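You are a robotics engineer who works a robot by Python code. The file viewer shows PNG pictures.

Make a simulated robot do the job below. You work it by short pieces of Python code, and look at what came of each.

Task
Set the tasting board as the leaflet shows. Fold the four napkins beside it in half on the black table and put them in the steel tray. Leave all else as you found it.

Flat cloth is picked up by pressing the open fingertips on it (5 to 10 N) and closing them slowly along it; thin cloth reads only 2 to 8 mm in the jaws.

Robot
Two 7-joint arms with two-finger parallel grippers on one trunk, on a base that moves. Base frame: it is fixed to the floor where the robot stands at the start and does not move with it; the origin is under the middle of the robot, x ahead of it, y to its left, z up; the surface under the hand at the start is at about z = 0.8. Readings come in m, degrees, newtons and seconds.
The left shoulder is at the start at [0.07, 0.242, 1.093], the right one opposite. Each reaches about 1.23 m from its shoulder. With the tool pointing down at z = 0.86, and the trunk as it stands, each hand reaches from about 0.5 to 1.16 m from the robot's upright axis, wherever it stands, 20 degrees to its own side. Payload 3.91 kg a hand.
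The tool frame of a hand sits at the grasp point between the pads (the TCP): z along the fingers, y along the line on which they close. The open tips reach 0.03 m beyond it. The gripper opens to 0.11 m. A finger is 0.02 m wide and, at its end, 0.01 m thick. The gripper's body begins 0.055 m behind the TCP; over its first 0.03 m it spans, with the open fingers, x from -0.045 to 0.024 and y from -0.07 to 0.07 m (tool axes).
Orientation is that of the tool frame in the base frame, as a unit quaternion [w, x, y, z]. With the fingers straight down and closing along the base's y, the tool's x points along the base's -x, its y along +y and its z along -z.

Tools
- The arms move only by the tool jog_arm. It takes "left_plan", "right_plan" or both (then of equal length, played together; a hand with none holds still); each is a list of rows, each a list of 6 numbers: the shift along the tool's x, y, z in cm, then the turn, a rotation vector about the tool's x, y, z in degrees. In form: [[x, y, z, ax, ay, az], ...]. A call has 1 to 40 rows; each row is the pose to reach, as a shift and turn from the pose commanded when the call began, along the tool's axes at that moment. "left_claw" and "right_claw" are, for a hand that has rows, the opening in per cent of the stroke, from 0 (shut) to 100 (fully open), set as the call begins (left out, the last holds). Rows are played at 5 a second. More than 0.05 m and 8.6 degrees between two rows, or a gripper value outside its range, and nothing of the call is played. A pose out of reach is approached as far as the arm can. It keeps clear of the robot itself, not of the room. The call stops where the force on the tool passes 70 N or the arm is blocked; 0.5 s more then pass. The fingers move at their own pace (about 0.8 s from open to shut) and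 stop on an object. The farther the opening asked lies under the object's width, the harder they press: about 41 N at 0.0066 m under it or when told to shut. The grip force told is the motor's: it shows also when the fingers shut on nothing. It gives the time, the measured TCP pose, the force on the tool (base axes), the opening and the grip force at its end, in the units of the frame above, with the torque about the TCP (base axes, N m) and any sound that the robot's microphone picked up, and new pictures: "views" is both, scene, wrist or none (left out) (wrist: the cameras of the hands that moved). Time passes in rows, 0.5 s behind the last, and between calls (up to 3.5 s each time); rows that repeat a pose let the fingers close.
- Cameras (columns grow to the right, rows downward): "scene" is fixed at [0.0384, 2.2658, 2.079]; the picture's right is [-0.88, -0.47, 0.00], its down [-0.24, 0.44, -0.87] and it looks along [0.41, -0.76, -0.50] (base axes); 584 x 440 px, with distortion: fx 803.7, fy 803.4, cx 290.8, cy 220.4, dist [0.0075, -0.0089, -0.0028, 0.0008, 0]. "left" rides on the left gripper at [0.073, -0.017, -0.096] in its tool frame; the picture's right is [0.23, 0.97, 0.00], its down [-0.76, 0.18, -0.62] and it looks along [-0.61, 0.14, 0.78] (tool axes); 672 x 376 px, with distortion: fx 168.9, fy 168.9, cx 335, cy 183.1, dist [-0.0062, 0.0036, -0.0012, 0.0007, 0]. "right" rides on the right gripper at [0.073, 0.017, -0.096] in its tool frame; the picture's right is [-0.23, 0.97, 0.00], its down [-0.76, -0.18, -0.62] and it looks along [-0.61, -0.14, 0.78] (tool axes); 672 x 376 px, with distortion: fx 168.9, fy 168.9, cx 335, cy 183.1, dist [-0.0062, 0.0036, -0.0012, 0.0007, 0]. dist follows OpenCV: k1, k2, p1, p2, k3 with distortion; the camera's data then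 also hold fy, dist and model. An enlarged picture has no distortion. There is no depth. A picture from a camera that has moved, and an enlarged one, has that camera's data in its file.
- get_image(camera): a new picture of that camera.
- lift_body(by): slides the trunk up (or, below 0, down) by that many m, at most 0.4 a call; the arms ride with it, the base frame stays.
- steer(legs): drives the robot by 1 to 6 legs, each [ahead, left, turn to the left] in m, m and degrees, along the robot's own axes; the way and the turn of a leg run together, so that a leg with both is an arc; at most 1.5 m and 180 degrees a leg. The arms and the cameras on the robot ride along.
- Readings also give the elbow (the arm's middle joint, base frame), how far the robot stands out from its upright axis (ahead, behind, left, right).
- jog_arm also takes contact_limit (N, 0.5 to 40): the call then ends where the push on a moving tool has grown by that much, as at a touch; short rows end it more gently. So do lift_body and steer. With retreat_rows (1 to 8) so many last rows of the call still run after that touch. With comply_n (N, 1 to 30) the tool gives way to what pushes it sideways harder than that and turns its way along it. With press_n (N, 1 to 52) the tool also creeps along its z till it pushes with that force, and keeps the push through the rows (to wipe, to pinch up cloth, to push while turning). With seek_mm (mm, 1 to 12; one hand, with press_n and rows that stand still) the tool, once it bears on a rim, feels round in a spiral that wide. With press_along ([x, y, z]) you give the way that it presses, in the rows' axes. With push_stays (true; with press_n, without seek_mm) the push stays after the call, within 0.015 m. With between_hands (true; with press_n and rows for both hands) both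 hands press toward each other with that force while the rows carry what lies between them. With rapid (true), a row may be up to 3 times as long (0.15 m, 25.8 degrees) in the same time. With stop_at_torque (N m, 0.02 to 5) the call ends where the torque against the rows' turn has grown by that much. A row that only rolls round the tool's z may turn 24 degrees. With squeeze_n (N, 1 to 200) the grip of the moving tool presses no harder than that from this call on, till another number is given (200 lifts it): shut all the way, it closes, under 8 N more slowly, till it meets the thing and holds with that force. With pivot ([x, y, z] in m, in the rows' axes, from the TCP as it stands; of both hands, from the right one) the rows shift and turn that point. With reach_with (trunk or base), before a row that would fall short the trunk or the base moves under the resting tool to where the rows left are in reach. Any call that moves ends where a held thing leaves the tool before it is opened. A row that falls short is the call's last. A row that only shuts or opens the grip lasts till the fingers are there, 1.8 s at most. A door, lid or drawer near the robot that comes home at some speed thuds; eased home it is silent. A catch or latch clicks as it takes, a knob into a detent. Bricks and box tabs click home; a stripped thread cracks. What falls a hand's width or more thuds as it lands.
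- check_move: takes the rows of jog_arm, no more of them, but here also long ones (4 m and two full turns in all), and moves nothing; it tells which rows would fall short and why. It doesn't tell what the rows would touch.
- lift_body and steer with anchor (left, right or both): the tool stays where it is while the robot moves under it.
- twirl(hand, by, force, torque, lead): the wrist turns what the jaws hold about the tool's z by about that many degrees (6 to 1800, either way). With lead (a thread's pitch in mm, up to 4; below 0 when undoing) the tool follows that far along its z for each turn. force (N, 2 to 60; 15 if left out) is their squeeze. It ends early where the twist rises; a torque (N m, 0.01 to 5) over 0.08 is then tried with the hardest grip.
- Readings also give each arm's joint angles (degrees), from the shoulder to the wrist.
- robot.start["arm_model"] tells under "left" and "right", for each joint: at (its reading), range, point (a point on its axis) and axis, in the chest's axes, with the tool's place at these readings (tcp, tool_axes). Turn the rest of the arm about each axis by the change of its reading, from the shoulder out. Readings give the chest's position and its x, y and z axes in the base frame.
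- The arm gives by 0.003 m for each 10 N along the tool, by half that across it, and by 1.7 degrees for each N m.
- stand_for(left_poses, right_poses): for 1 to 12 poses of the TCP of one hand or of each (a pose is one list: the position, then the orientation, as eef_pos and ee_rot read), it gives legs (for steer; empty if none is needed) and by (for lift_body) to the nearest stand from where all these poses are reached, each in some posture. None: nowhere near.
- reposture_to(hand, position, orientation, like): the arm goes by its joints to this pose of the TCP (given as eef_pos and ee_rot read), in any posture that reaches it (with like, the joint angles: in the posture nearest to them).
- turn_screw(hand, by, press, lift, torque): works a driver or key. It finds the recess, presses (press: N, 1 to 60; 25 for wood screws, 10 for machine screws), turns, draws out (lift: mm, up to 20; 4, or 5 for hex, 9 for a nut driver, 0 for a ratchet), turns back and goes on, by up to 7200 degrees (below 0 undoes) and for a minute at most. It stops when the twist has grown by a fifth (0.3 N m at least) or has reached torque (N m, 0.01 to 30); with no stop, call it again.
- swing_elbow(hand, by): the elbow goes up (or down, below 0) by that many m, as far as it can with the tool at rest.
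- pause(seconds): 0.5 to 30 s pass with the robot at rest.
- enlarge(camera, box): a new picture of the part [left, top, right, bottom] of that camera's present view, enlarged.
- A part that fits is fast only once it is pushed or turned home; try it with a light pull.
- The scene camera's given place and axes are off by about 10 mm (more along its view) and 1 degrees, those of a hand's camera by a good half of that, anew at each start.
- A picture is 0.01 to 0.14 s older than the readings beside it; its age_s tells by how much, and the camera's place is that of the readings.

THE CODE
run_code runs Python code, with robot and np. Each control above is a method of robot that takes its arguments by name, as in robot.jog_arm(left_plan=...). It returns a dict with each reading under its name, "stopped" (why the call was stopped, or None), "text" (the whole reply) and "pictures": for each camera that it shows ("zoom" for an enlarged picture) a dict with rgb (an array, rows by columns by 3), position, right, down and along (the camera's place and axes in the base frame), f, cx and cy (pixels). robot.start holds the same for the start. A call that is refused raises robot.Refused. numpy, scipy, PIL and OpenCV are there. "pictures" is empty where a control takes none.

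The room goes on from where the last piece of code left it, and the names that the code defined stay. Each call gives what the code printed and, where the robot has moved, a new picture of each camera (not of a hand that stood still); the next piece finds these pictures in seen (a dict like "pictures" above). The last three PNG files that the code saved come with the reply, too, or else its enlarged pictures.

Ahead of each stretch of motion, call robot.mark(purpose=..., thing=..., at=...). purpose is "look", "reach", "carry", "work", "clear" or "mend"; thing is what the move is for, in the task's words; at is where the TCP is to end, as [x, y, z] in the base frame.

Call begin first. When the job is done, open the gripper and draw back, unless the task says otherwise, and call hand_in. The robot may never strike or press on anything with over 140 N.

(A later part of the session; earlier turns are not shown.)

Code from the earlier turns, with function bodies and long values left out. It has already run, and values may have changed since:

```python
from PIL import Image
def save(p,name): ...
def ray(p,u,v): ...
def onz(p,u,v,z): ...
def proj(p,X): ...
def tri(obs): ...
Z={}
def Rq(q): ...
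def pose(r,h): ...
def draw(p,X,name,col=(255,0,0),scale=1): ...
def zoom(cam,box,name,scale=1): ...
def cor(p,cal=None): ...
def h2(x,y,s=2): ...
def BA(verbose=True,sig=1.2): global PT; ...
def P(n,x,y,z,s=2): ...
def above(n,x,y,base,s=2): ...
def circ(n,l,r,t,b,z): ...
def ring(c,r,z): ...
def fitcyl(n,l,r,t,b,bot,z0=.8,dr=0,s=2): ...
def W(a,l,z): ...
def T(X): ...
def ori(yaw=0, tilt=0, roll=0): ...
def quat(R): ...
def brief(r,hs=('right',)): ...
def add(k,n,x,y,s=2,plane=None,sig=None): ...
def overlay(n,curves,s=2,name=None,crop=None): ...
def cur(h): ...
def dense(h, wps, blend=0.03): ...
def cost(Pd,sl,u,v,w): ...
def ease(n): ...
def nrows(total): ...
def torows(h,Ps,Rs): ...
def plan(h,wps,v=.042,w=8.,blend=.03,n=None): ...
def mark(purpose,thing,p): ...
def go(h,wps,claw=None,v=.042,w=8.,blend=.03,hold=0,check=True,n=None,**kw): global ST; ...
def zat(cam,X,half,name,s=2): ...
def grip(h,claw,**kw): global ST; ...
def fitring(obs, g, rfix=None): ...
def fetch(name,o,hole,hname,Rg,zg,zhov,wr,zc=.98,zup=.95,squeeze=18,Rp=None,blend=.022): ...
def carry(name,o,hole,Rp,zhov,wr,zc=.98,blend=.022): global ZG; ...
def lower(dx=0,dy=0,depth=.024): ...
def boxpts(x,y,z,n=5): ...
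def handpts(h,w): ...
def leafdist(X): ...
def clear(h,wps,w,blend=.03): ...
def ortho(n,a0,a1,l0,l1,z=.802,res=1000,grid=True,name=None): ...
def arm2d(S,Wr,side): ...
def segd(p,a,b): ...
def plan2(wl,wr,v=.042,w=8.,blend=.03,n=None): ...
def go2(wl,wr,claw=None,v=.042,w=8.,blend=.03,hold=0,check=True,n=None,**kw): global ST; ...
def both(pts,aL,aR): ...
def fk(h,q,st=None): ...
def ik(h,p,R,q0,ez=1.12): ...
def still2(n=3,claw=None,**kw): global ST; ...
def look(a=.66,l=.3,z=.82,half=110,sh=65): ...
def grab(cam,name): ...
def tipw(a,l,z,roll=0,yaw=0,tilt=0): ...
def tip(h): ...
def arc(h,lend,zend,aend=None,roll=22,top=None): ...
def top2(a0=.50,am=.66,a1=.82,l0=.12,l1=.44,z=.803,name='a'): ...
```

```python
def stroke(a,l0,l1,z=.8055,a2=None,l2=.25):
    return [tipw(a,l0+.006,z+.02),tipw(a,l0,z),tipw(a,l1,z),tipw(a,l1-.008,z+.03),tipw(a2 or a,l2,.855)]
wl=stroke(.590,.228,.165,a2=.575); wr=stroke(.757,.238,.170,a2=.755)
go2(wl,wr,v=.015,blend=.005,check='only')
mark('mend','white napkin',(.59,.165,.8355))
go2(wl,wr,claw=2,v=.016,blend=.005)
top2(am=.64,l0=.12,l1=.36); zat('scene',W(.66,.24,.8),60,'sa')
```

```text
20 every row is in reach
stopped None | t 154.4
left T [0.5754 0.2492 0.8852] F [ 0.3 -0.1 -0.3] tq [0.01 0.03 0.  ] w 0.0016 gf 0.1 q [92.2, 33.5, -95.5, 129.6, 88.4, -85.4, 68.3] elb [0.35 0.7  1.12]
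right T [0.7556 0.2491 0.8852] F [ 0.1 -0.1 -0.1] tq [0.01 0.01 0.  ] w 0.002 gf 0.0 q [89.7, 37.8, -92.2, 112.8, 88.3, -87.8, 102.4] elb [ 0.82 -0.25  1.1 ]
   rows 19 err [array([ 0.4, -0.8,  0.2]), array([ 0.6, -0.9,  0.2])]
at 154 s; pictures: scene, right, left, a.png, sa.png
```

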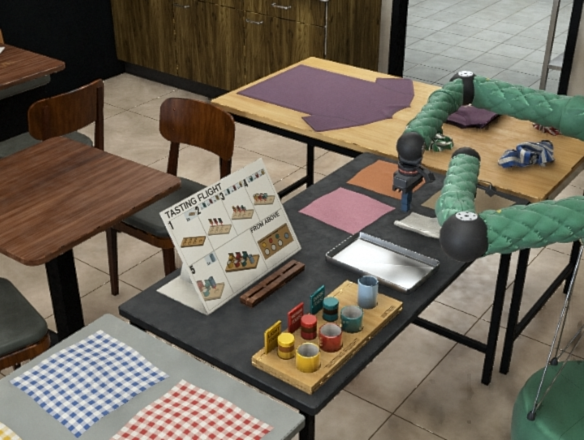

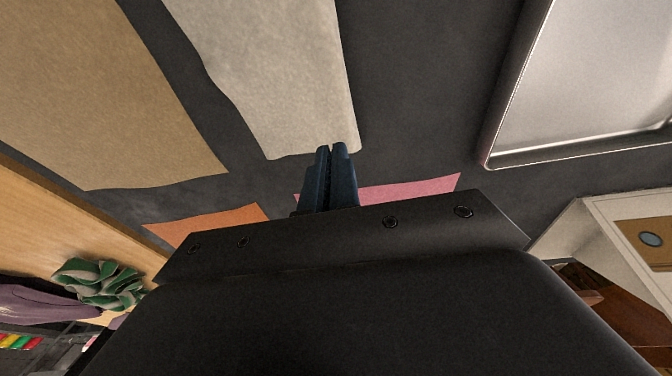

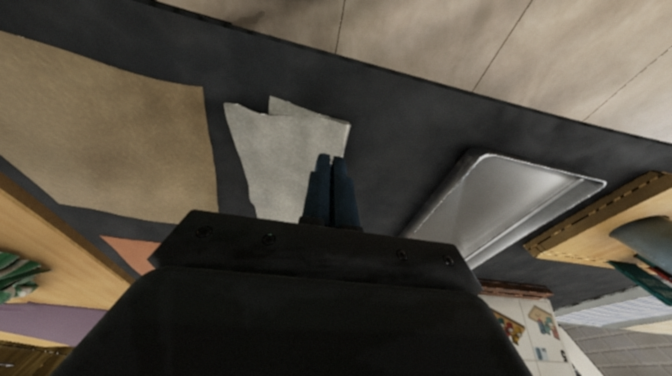

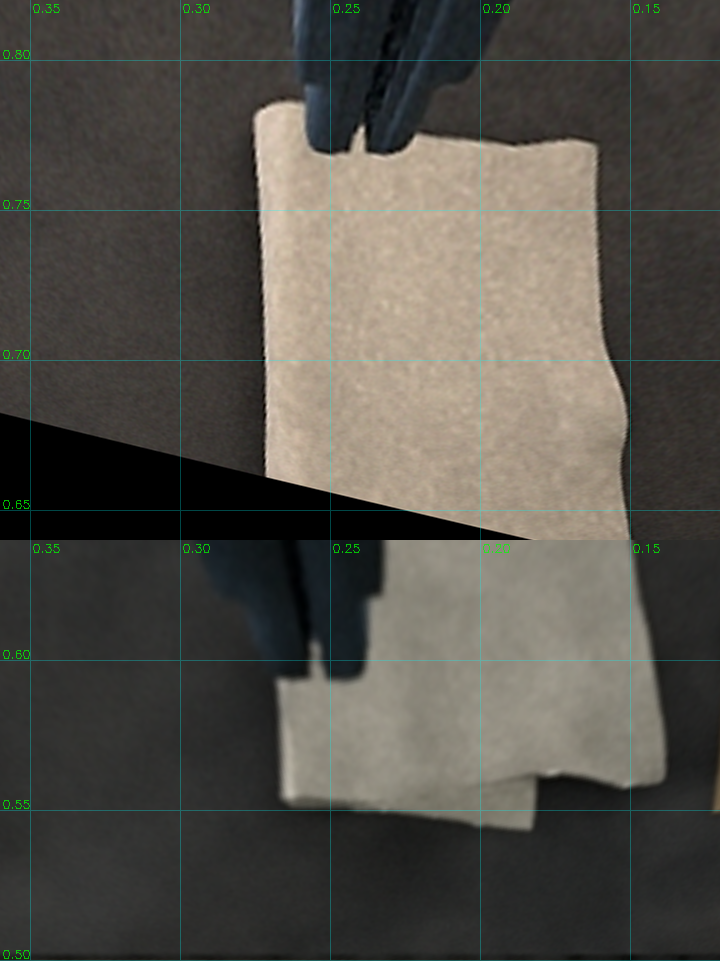

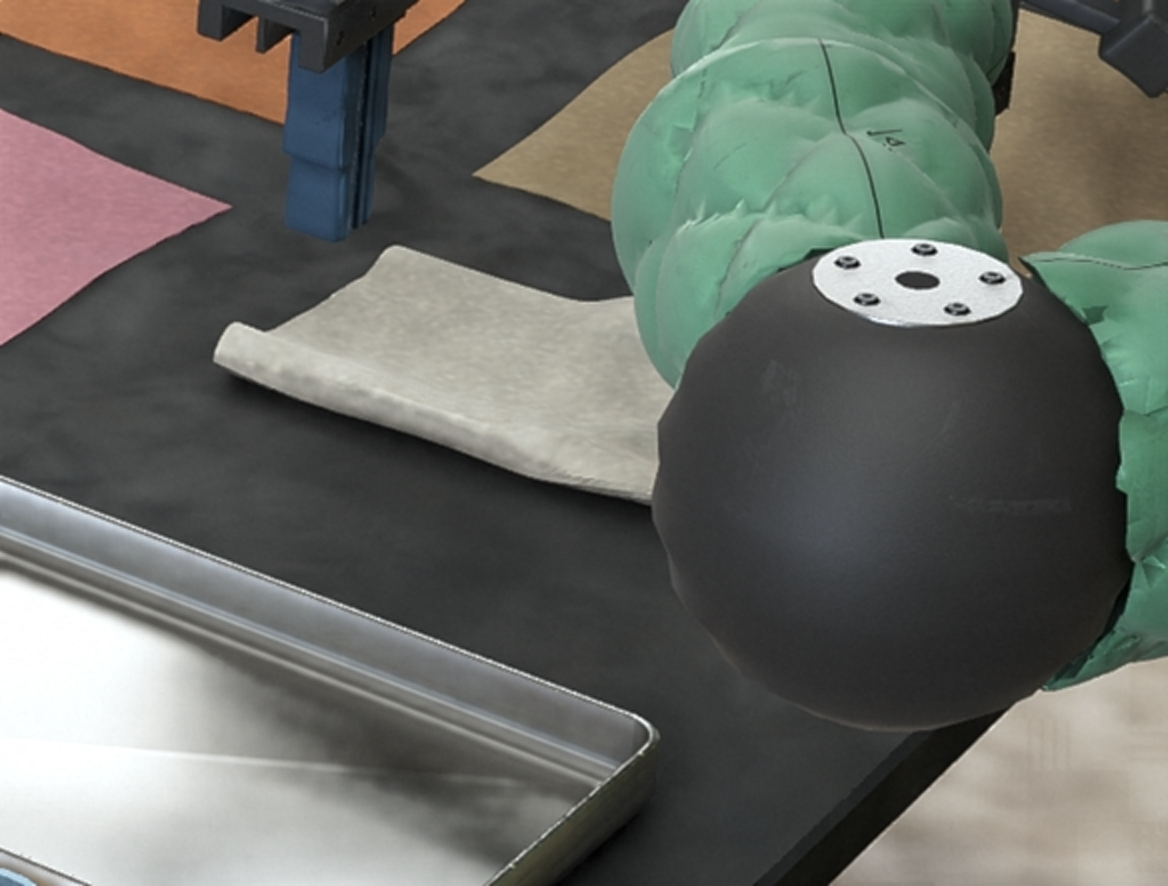

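```python
mark('mend','white napkin',(.582,.272,.832))
go2([tipw(.586,.232,.82),tipw(.586,.232,.806)],[tipw(.757,.240,.82),tipw(.757,.240,.806)],v=.02,blend=.005)
still2(2,press_n=2)
pl,pr=tip('left'),tip('right'); print(pl,pr)
go2([tipw(pl[0]-.002,pl[1]+.018,pl[2])],[tipw(pr[0]-.001,pr[1]+.009,pr[2])],v=.006,check=False,press_n=2)
top2(am=.66,l0=.12,l1=.36); zat('scene',W(.66,.24,.8),60,'sa')
```

```text
stopped None | t 155.9
left T [0.586  0.2317 0.8356] F [ 0.4  0.3 -0.1] tq [-0.03  0.05  0.  ] w 0.0016 gf 0.1 q [89.4, 30.6, -98.8, 127.6, 83.4, -83.3, 70.3] elb [0.37 0.68 1.1 ]
right T [0.7568 0.2397 0.8357] F [-0.1 -0.3 -0.3] tq [ 0.04 -0.01  0.  ] w 0.002 gf 0.0 q [86.8, 38.5, -94.3, 112.9, 84.7, -85.1, 102.5] elb [ 0.81 -0.26  1.08]
   rows 5 err [array([-0. , -0.3, -0.4]), array([-0.2, -0.3, -0.3])]
stopped None | t 156.7
left T [0.5856 0.232  0.8344] F [ 0.5 -0.1 -0.4] tq [0.02 0.04 0.  ] w 0.0016 gf 0.0 q [89.3, 30.6, -98.9, 127.6, 83.3, -83.3, 70.3] elb [0.37 0.68 1.09]
right T [0.757  0.2398 0.8345] F [ 0.2 -0.1  0. ] tq [ 0.03  0.02 -0.01] w 0.002 gf 0.1 q [86.7, 38.5, -94.3, 112.8, 84.7, -85.0, 102.5] elb [ 0.81 -0.26  1.08]
[0.5856 0.232  0.8044] [0.757  0.2398 0.8045]
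stopped None | t 158.1
left T [0.5841 0.2498 0.8317] F [ 0.7 -1.2  1.9] tq [0.   0.06 0.01] w 0.0016 gf 0.1 q [89.1, 32.7, -99.0, 127.7, 82.9, -83.0, 68.4] elb [0.36 0.69 1.09]
right T [0.756  0.2481 0.8316] F [-0.  -1.2  2.8] tq [-0.03 -0.03  0.  ] w 0.002 gf 0.1 q [86.4, 37.6, -94.3, 112.2, 84.0, -84.8, 102.3] elb [ 0.82 -0.25  1.08]
   rows 5 err [array([ 0.4, -0.2, -2.7]), array([ 0. , -0.7, -2.9])]
at 158 s; pictures: scene, right, left, a.png, sa.png
```

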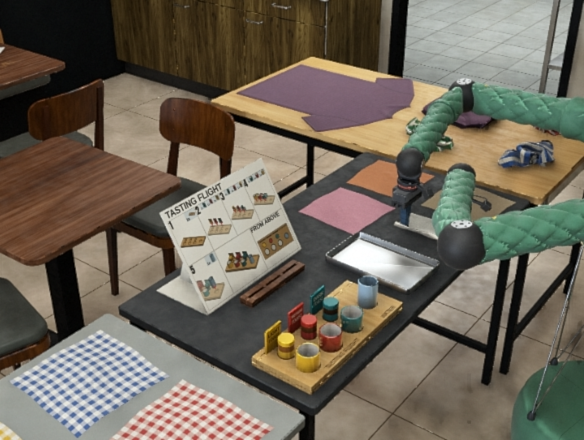

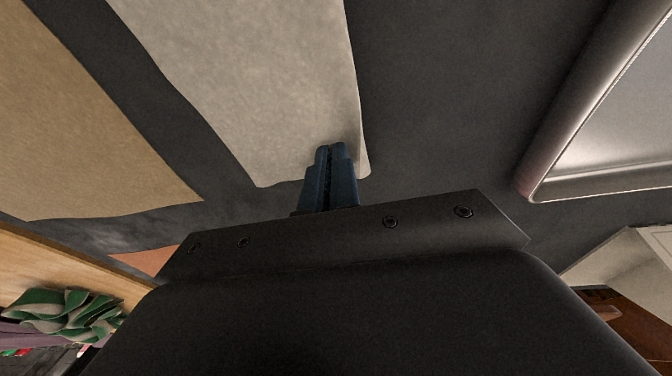

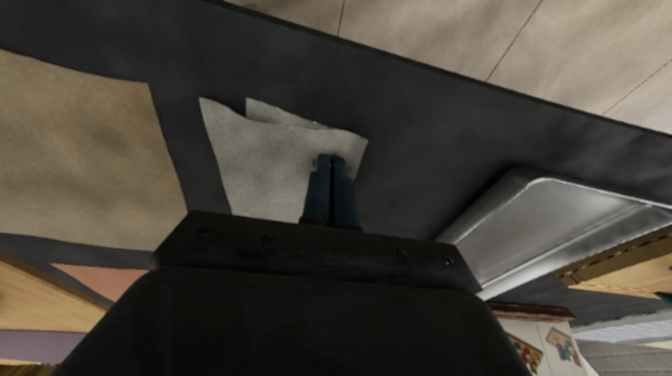

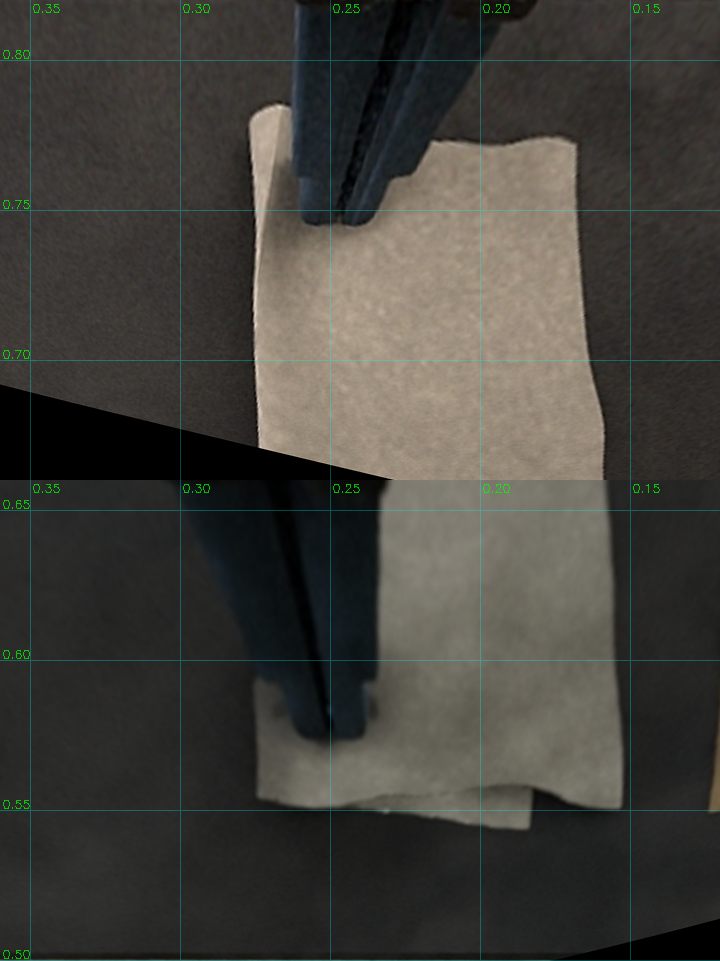

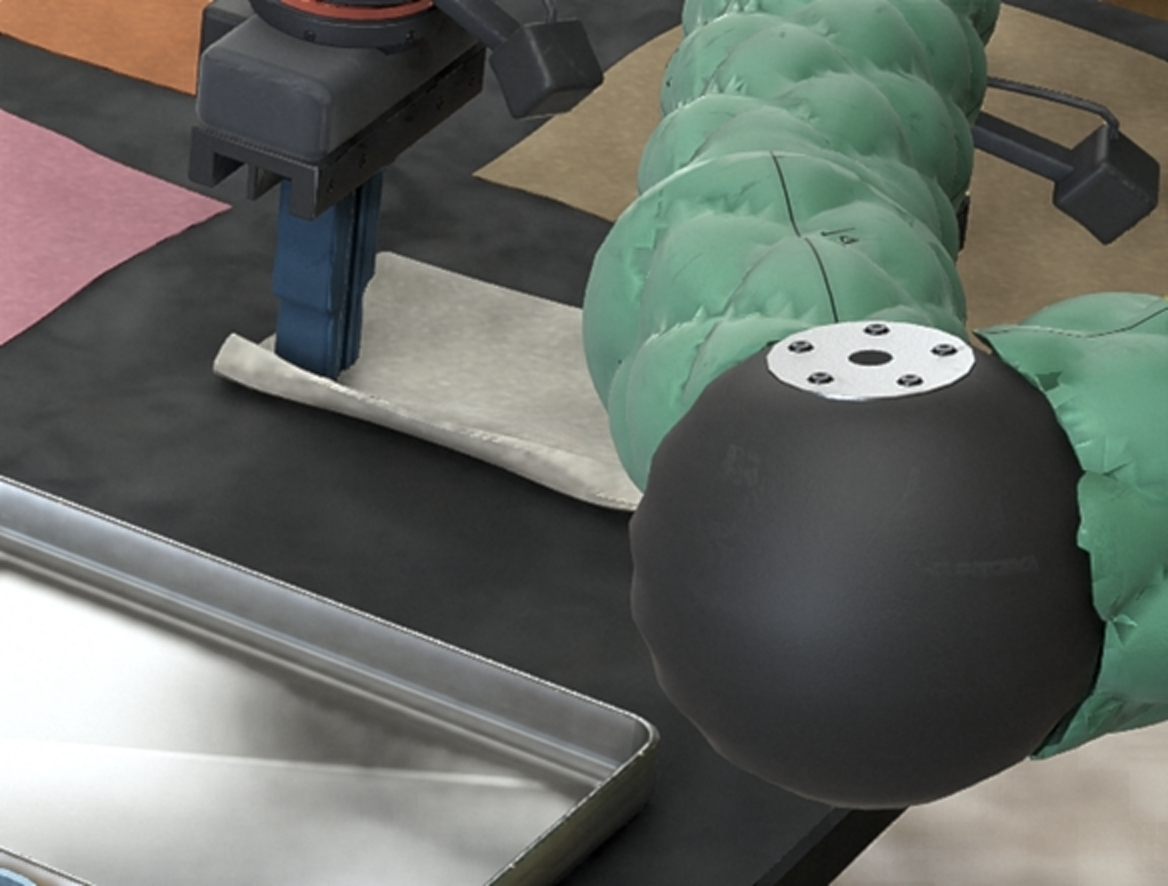

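```python
pl,pr=tip('left'),tip('right')
go2([tipw(pl[0]-.001,pl[1]+.025,pl[2])],[tipw(pr[0],pr[1]+.005,pr[2])],v=.007,check=False,press_n=2)
pl,pr=tip('left'),tip('right')
mark('reach','white napkin',(.575,.28,.86))
go2([tipw(pl[0],pl[1],.825),tipw(.575,.28,.835)],[tipw(pr[0],pr[1],.825),tipw(.752,.275,.835)],v=.02,check=False,blend=.01)
top2(am=.66,l0=.12,l1=.36); zat('scene',W(.66,.24,.8),60,'sa'); zat('left',W(.56,.24,.8),90,'la')
```

```text
stopped None | t 159.7
left T [0.5826 0.2753 0.8317] F [ 0.7 -1.1  1.3] tq [-0.02  0.04  0.01] w 0.0016 gf 0.8 q [89.1, 35.5, -99.0, 127.8, 83.0, -83.0, 65.7] elb [0.33 0.71 1.09]
right T [0.756  0.2534 0.8316] F [ 0.9 -1.6  3.5] tq [ 0.    0.01 -0.01] w 0.002 gf 0.0 q [86.3, 37.0, -94.2, 111.5, 84.6, -85.1, 102.2] elb [ 0.82 -0.24  1.08]
   rows 6 err [array([-0.5,  0.4, -0. ]), array([-0.1,  0.1, -0. ])]
stopped None | t 161.7
left T [0.5757 0.2797 0.8647] F [ 0.6  0.1 -0.5] tq [0.   0.07 0.01] w 0.0016 gf 0.1 q [91.1, 36.5, -96.9, 129.2, 86.2, -84.7, 65.1] elb [0.33 0.71 1.11]
right T [0.7521 0.276  0.8637] F [ 0.2 -0.1 -0.4] tq [0.02 0.01 0.  ] w 0.002 gf 0.1 q [87.8, 34.8, -92.3, 110.2, 86.8, -87.2, 102.9] elb [ 0.82 -0.22  1.09]
   rows 4 err [array([ 0.7, -0.3, -0.3]), array([ 0.1,  1. , -1.3])]
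at 162 s; pictures: scene, right, left, a.png, sa.png, la.png
```

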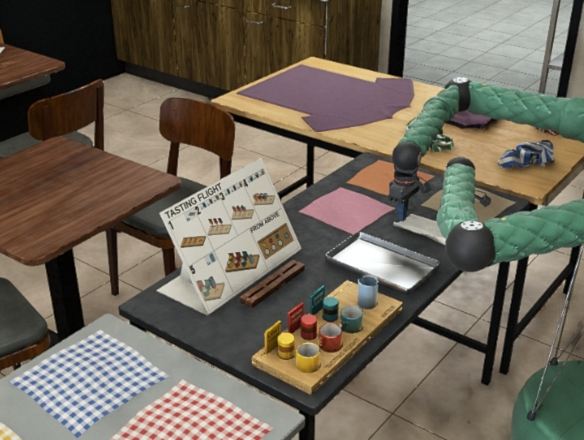

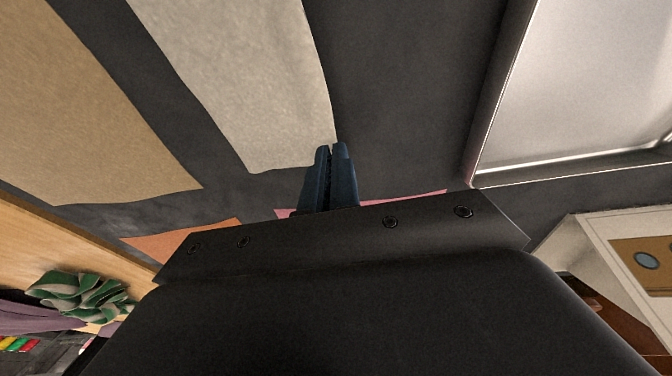

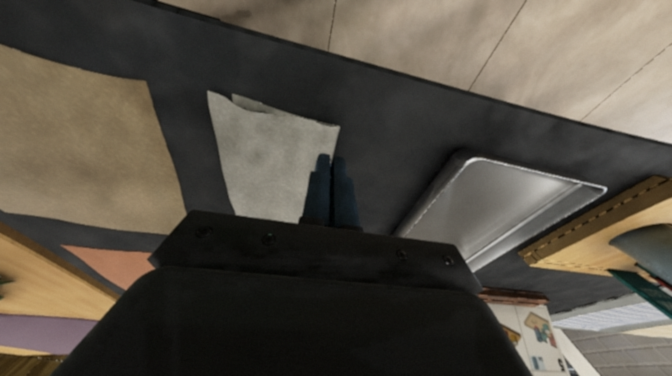

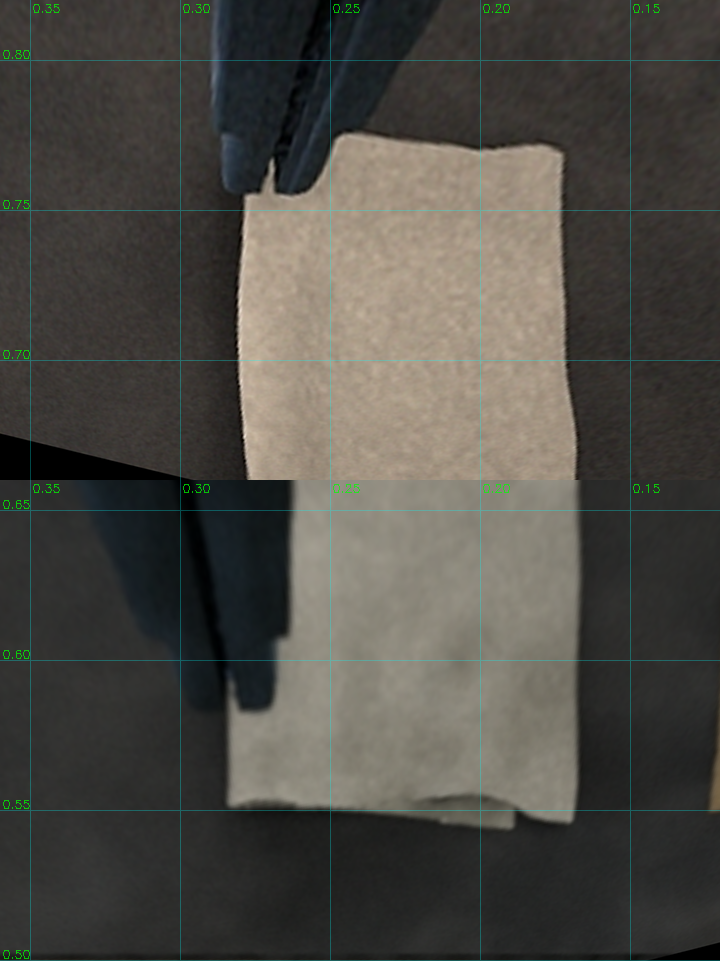

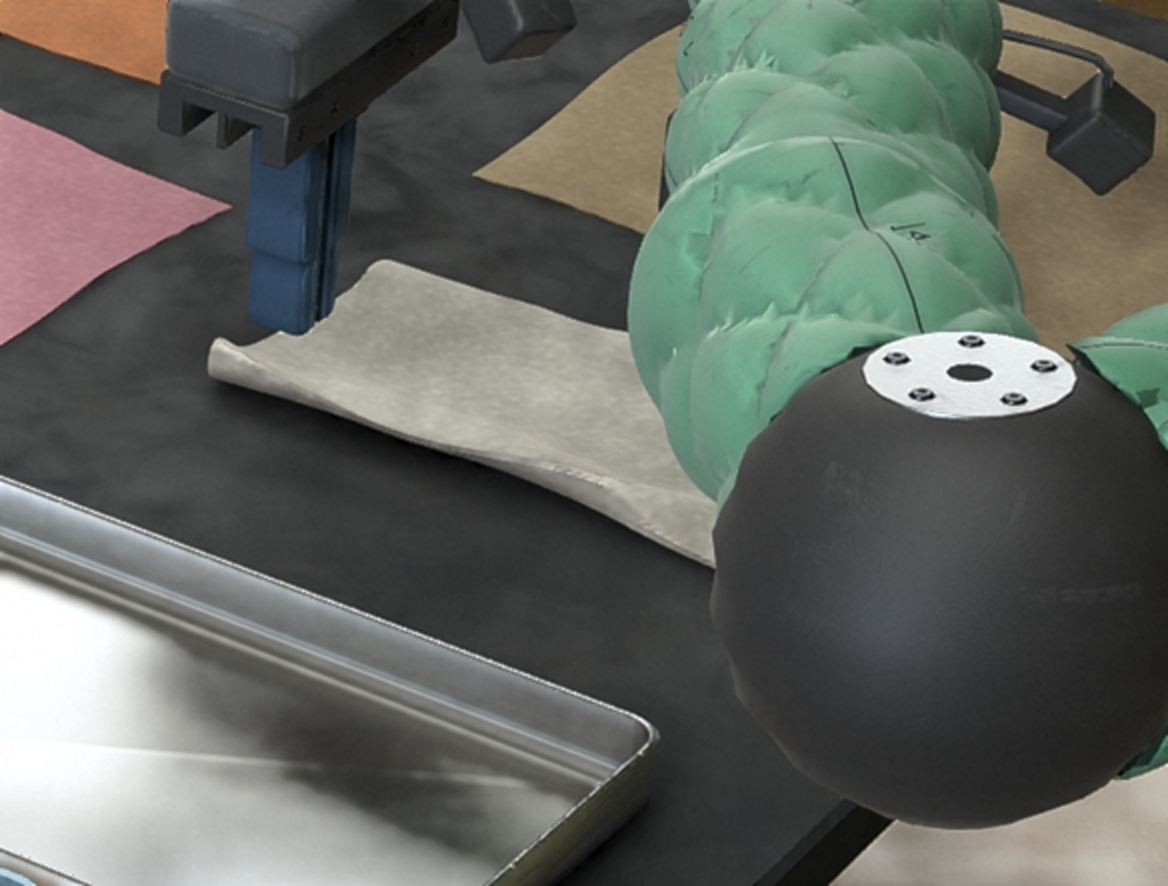

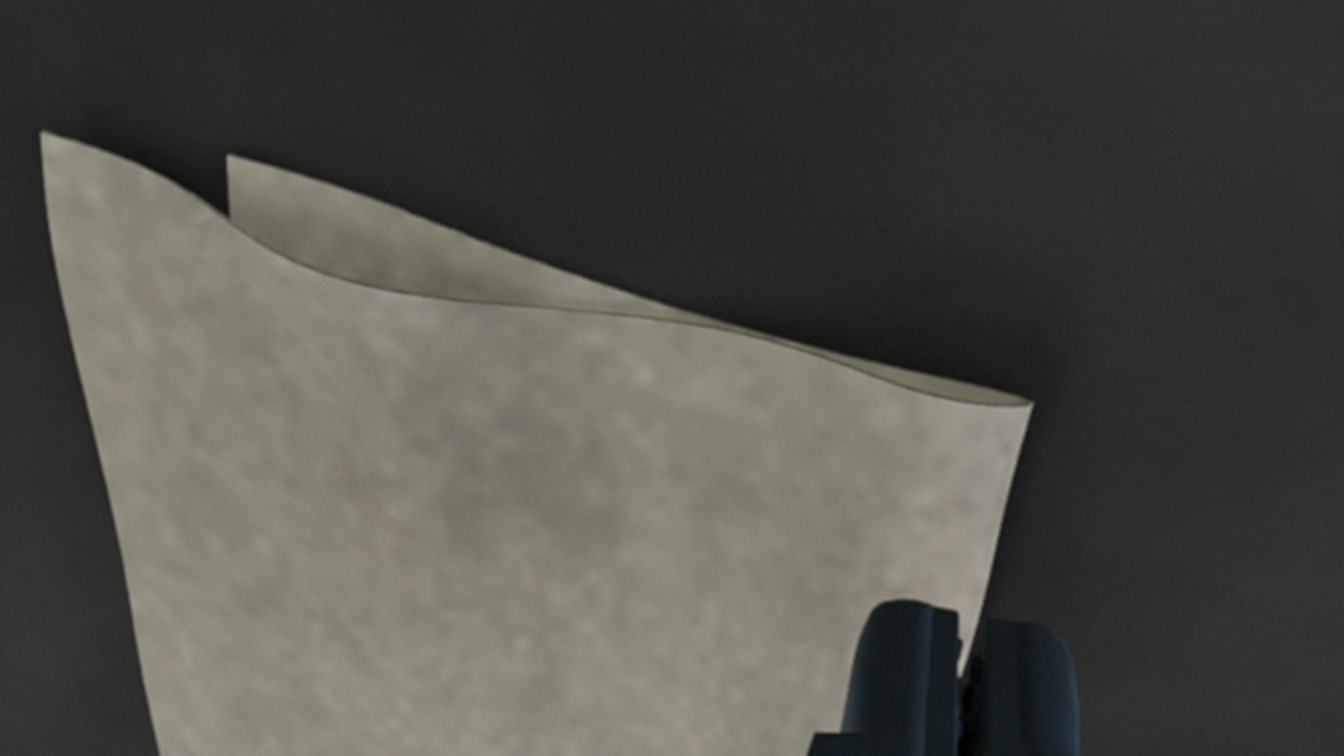

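```python
def pinch2(pl,pr,ol,orr,via=None,press=6,sq=18):
    # pl, pr: (a, l[, yaw]) of the jaws' middle; ol, orr: openings in m
    yl=pl[2] if len(pl)>2 else 0; yr=pr[2] if len(pr)>2 else 0
    wl=[tipw(pl[0],pl[1],.83,yaw=yl),tipw(pl[0],pl[1],.805,yaw=yl)]; wr=[tipw(pr[0],pr[1],.83,yaw=yr),tipw(pr[0],pr[1],.805,yaw=yr)]
    if via: wl=via[0]+wl; wr=via[1]+wr
    go2(wl,wr,v=.04 if via else .02,blend=.02,left_claw=ol/.0011,right_claw=orr/.0011)
    still2(4,press_n=press)
    still2(5,claw=0,press_n=press,squeeze_n=sq)
mark('reach','white napkin',(.572,.274,.831))
pinch2((.573,.275),(.754,.2705),.036,.024)
look(l=.25,half=110,sh=60)
```

```text
stopped None | t 162.8
left T [0.5731 0.2752 0.8347] F [ 0.4  0.1 -0.2] tq [-0.01  0.04  0.01] w 0.0356 gf 0.0 q [88.6, 36.3, -98.5, 129.1, 82.7, -83.2, 66.2] elb [0.33 0.71 1.09]
right T [0.7541 0.2702 0.8356] F [ 0.1  0.3 -0.2] tq [-0.04  0.02  0.  ] w 0.024 gf 0.0 q [86.3, 35.4, -93.8, 110.4, 84.4, -85.3, 102.7] elb [ 0.82 -0.23  1.08]
   rows 3 err [array([ 0.1,  0.2, -0.3]), array([ 0.1, -0.3,  0.6])]
stopped None | t 163.8
left T [0.5729 0.2751 0.8314] F [1.1 1.2 5.6] tq [-0.08  0.07  0.02] w 0.0354 gf 0.1 q [88.2, 36.3, -98.6, 128.9, 82.4, -82.9, 66.0] elb [0.33 0.71 1.09]
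right T [0.7538 0.2703 0.8314] F [ 0.3 -0.1  7.8] tq [-0.16 -0.05  0.01] w 0.024 gf 0.1 q [85.9, 35.2, -93.9, 110.2, 83.9, -85.1, 102.6] elb [ 0.82 -0.23  1.07]
stopped None | t 166.8
left T [0.5729 0.2755 0.8316] F [0.4 4.  6.3] tq [ 0.07  0.09 -0.03] w 0.002 gf 16.7 q [88.3, 36.1, -98.6, 128.9, 82.5, -83.4, 66.1] elb [0.33 0.71 1.09]
right T [0.7538 0.2714 0.8313] F [ 0.2 -0.6  6.2] tq [-0.11 -0.02  0.  ] w 0.002 gf 16.5 q [86.0, 35.0, -94.0, 110.0, 84.1, -85.6, 102.7] elb [ 0.82 -0.23  1.07]
at 167 s; pictures: scene, right, left, la.png, ra.png, sa.png
```

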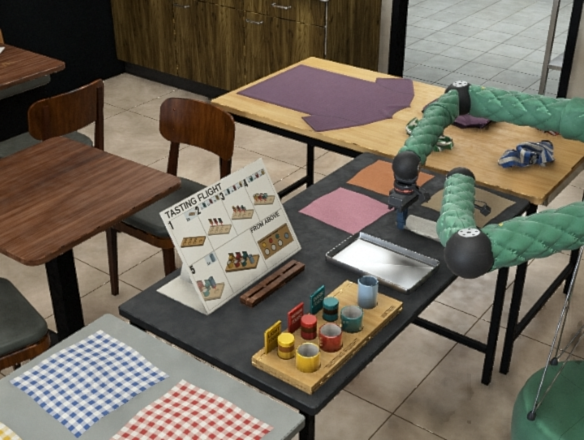

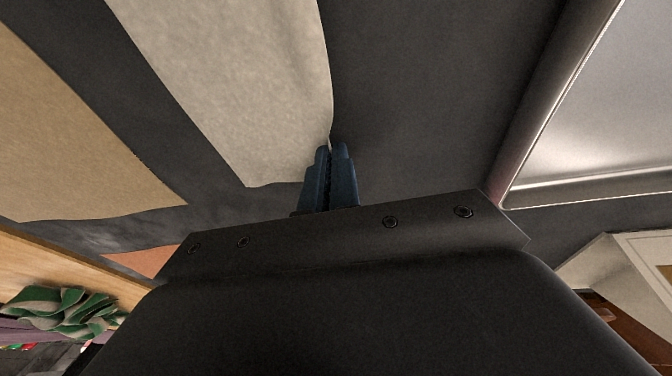

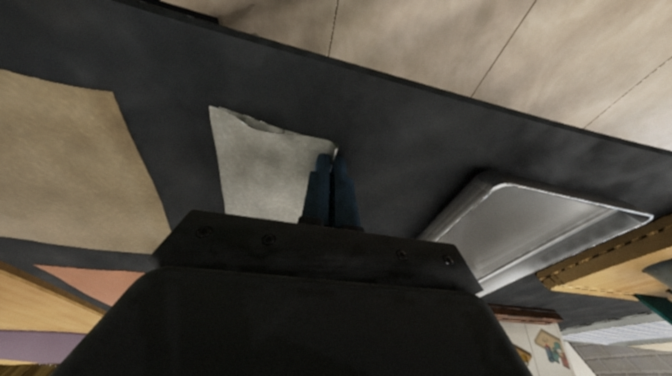

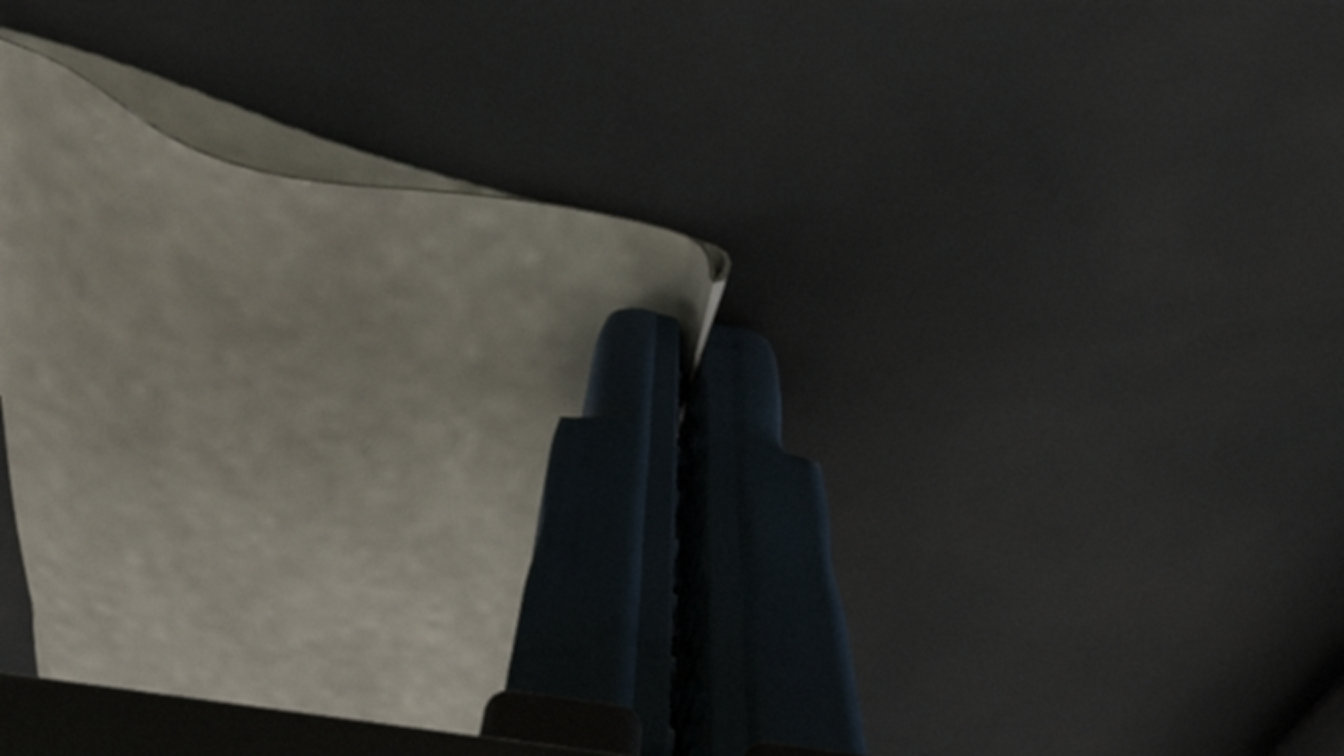

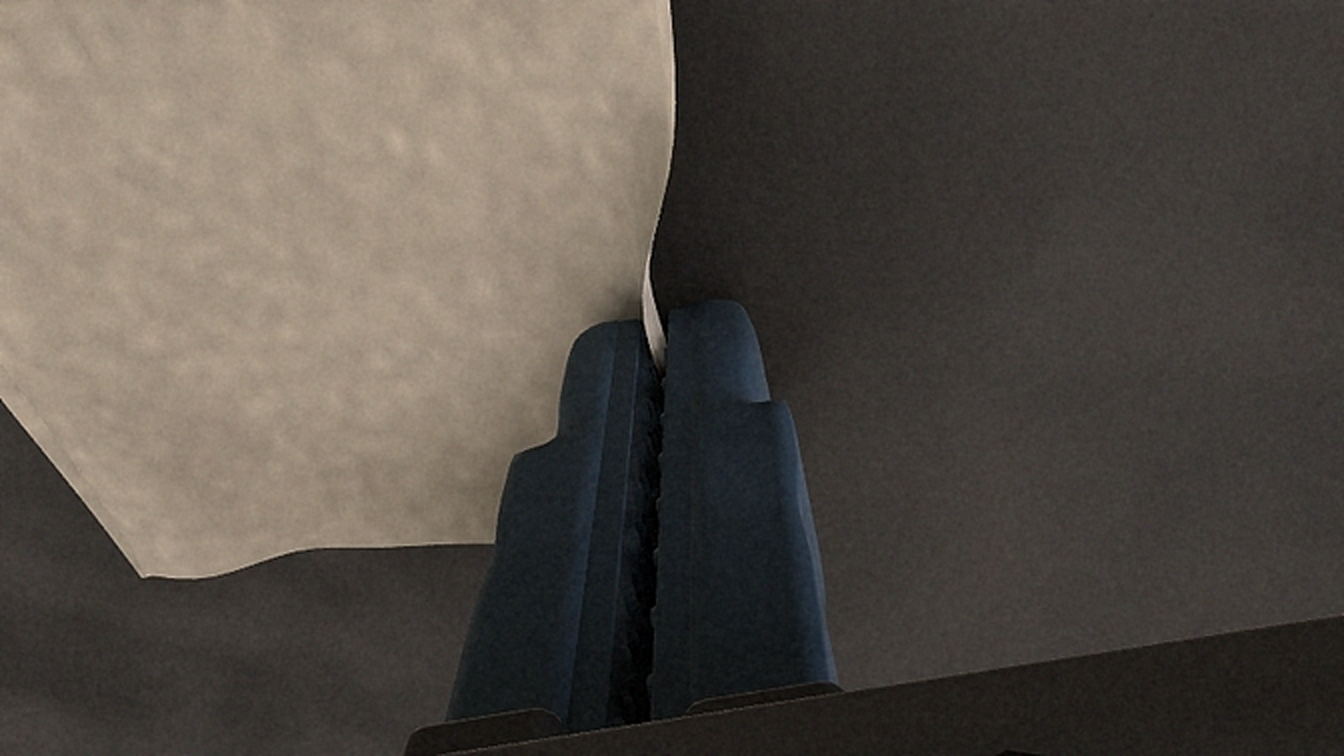

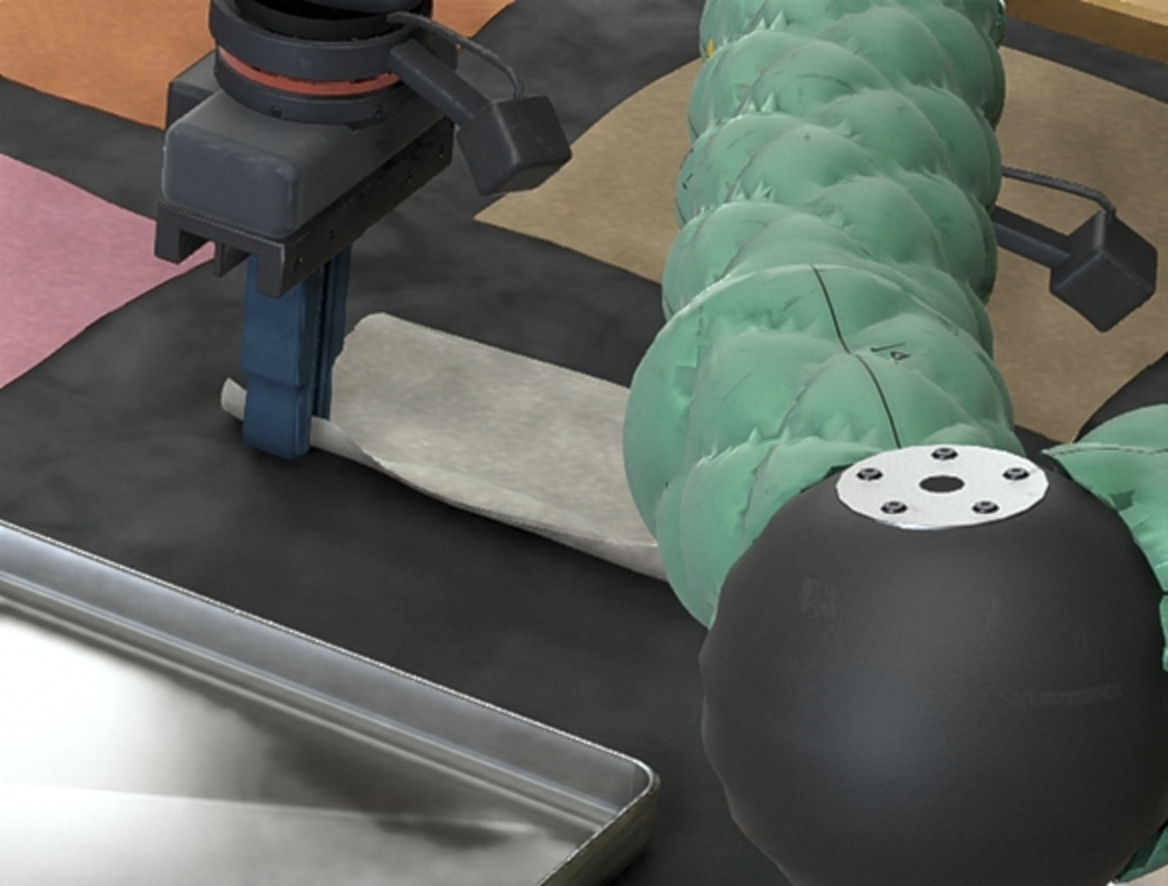

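```python
def traypath(h,aend,zf=.803,lend=.542,zc=.905,dz=.003):
    p=tip(h); l0=p[1]
    pts=[(p[0],l0+.004,.84,0),(p[0]+(aend-p[0])*.3,l0+.03,.89,-3),(aend,.40,zc,-8),(aend,lend-.07,zf+.092,-12),(aend,lend-.025,zf+.06,-17),(aend,lend,zf+.018,-20)]
    return [tipw(a,l,z+dz,r) for a,l,z,r in pts]
pl,pr=tip('left'),tip('right'); da=.028
mark('carry','white napkin',(pl[0]+da,.552,.85))
go2(traypath('left',pl[0]+da),traypath('right',pr[0]+da),v=.024,blend=.025)
top2(a0=.52,am=.70,a1=.86,l0=.38,l1=.62,z=.804); zat('scene',W(.69,.5,.82),60,'sa'); zat('left',W(.58,.5,.8),110,'la')
```

```text
stopped None | t 171.6
left T [0.601  0.5514 0.8503] F [ 0.4 -0.1 -0.6] tq [ 0.01  0.04 -0.01] w 0.002 gf 16.4 q [84.2, 59.1, -90.3, 110.5, 103.3, -78.0, 21.4] elb [0.12 0.78 1.08]
right T [0.7824 0.552  0.8524] F [ 0.3 -0.7  0.1] tq [ 0.1   0.03 -0.01] w 0.002 gf 16.5 q [89.5, -2.3, -97.3, 59.6, 92.4, -102.3, 89.4] elb [0.73 0.11 1.1 ]
   rows 18 err [array([ 0.1, -0.8, -1.9]), array([ 0.4, -0.2,  0.2])]
at 172 s; pictures: scene, right, left, a.png, sa.png, la.png
```

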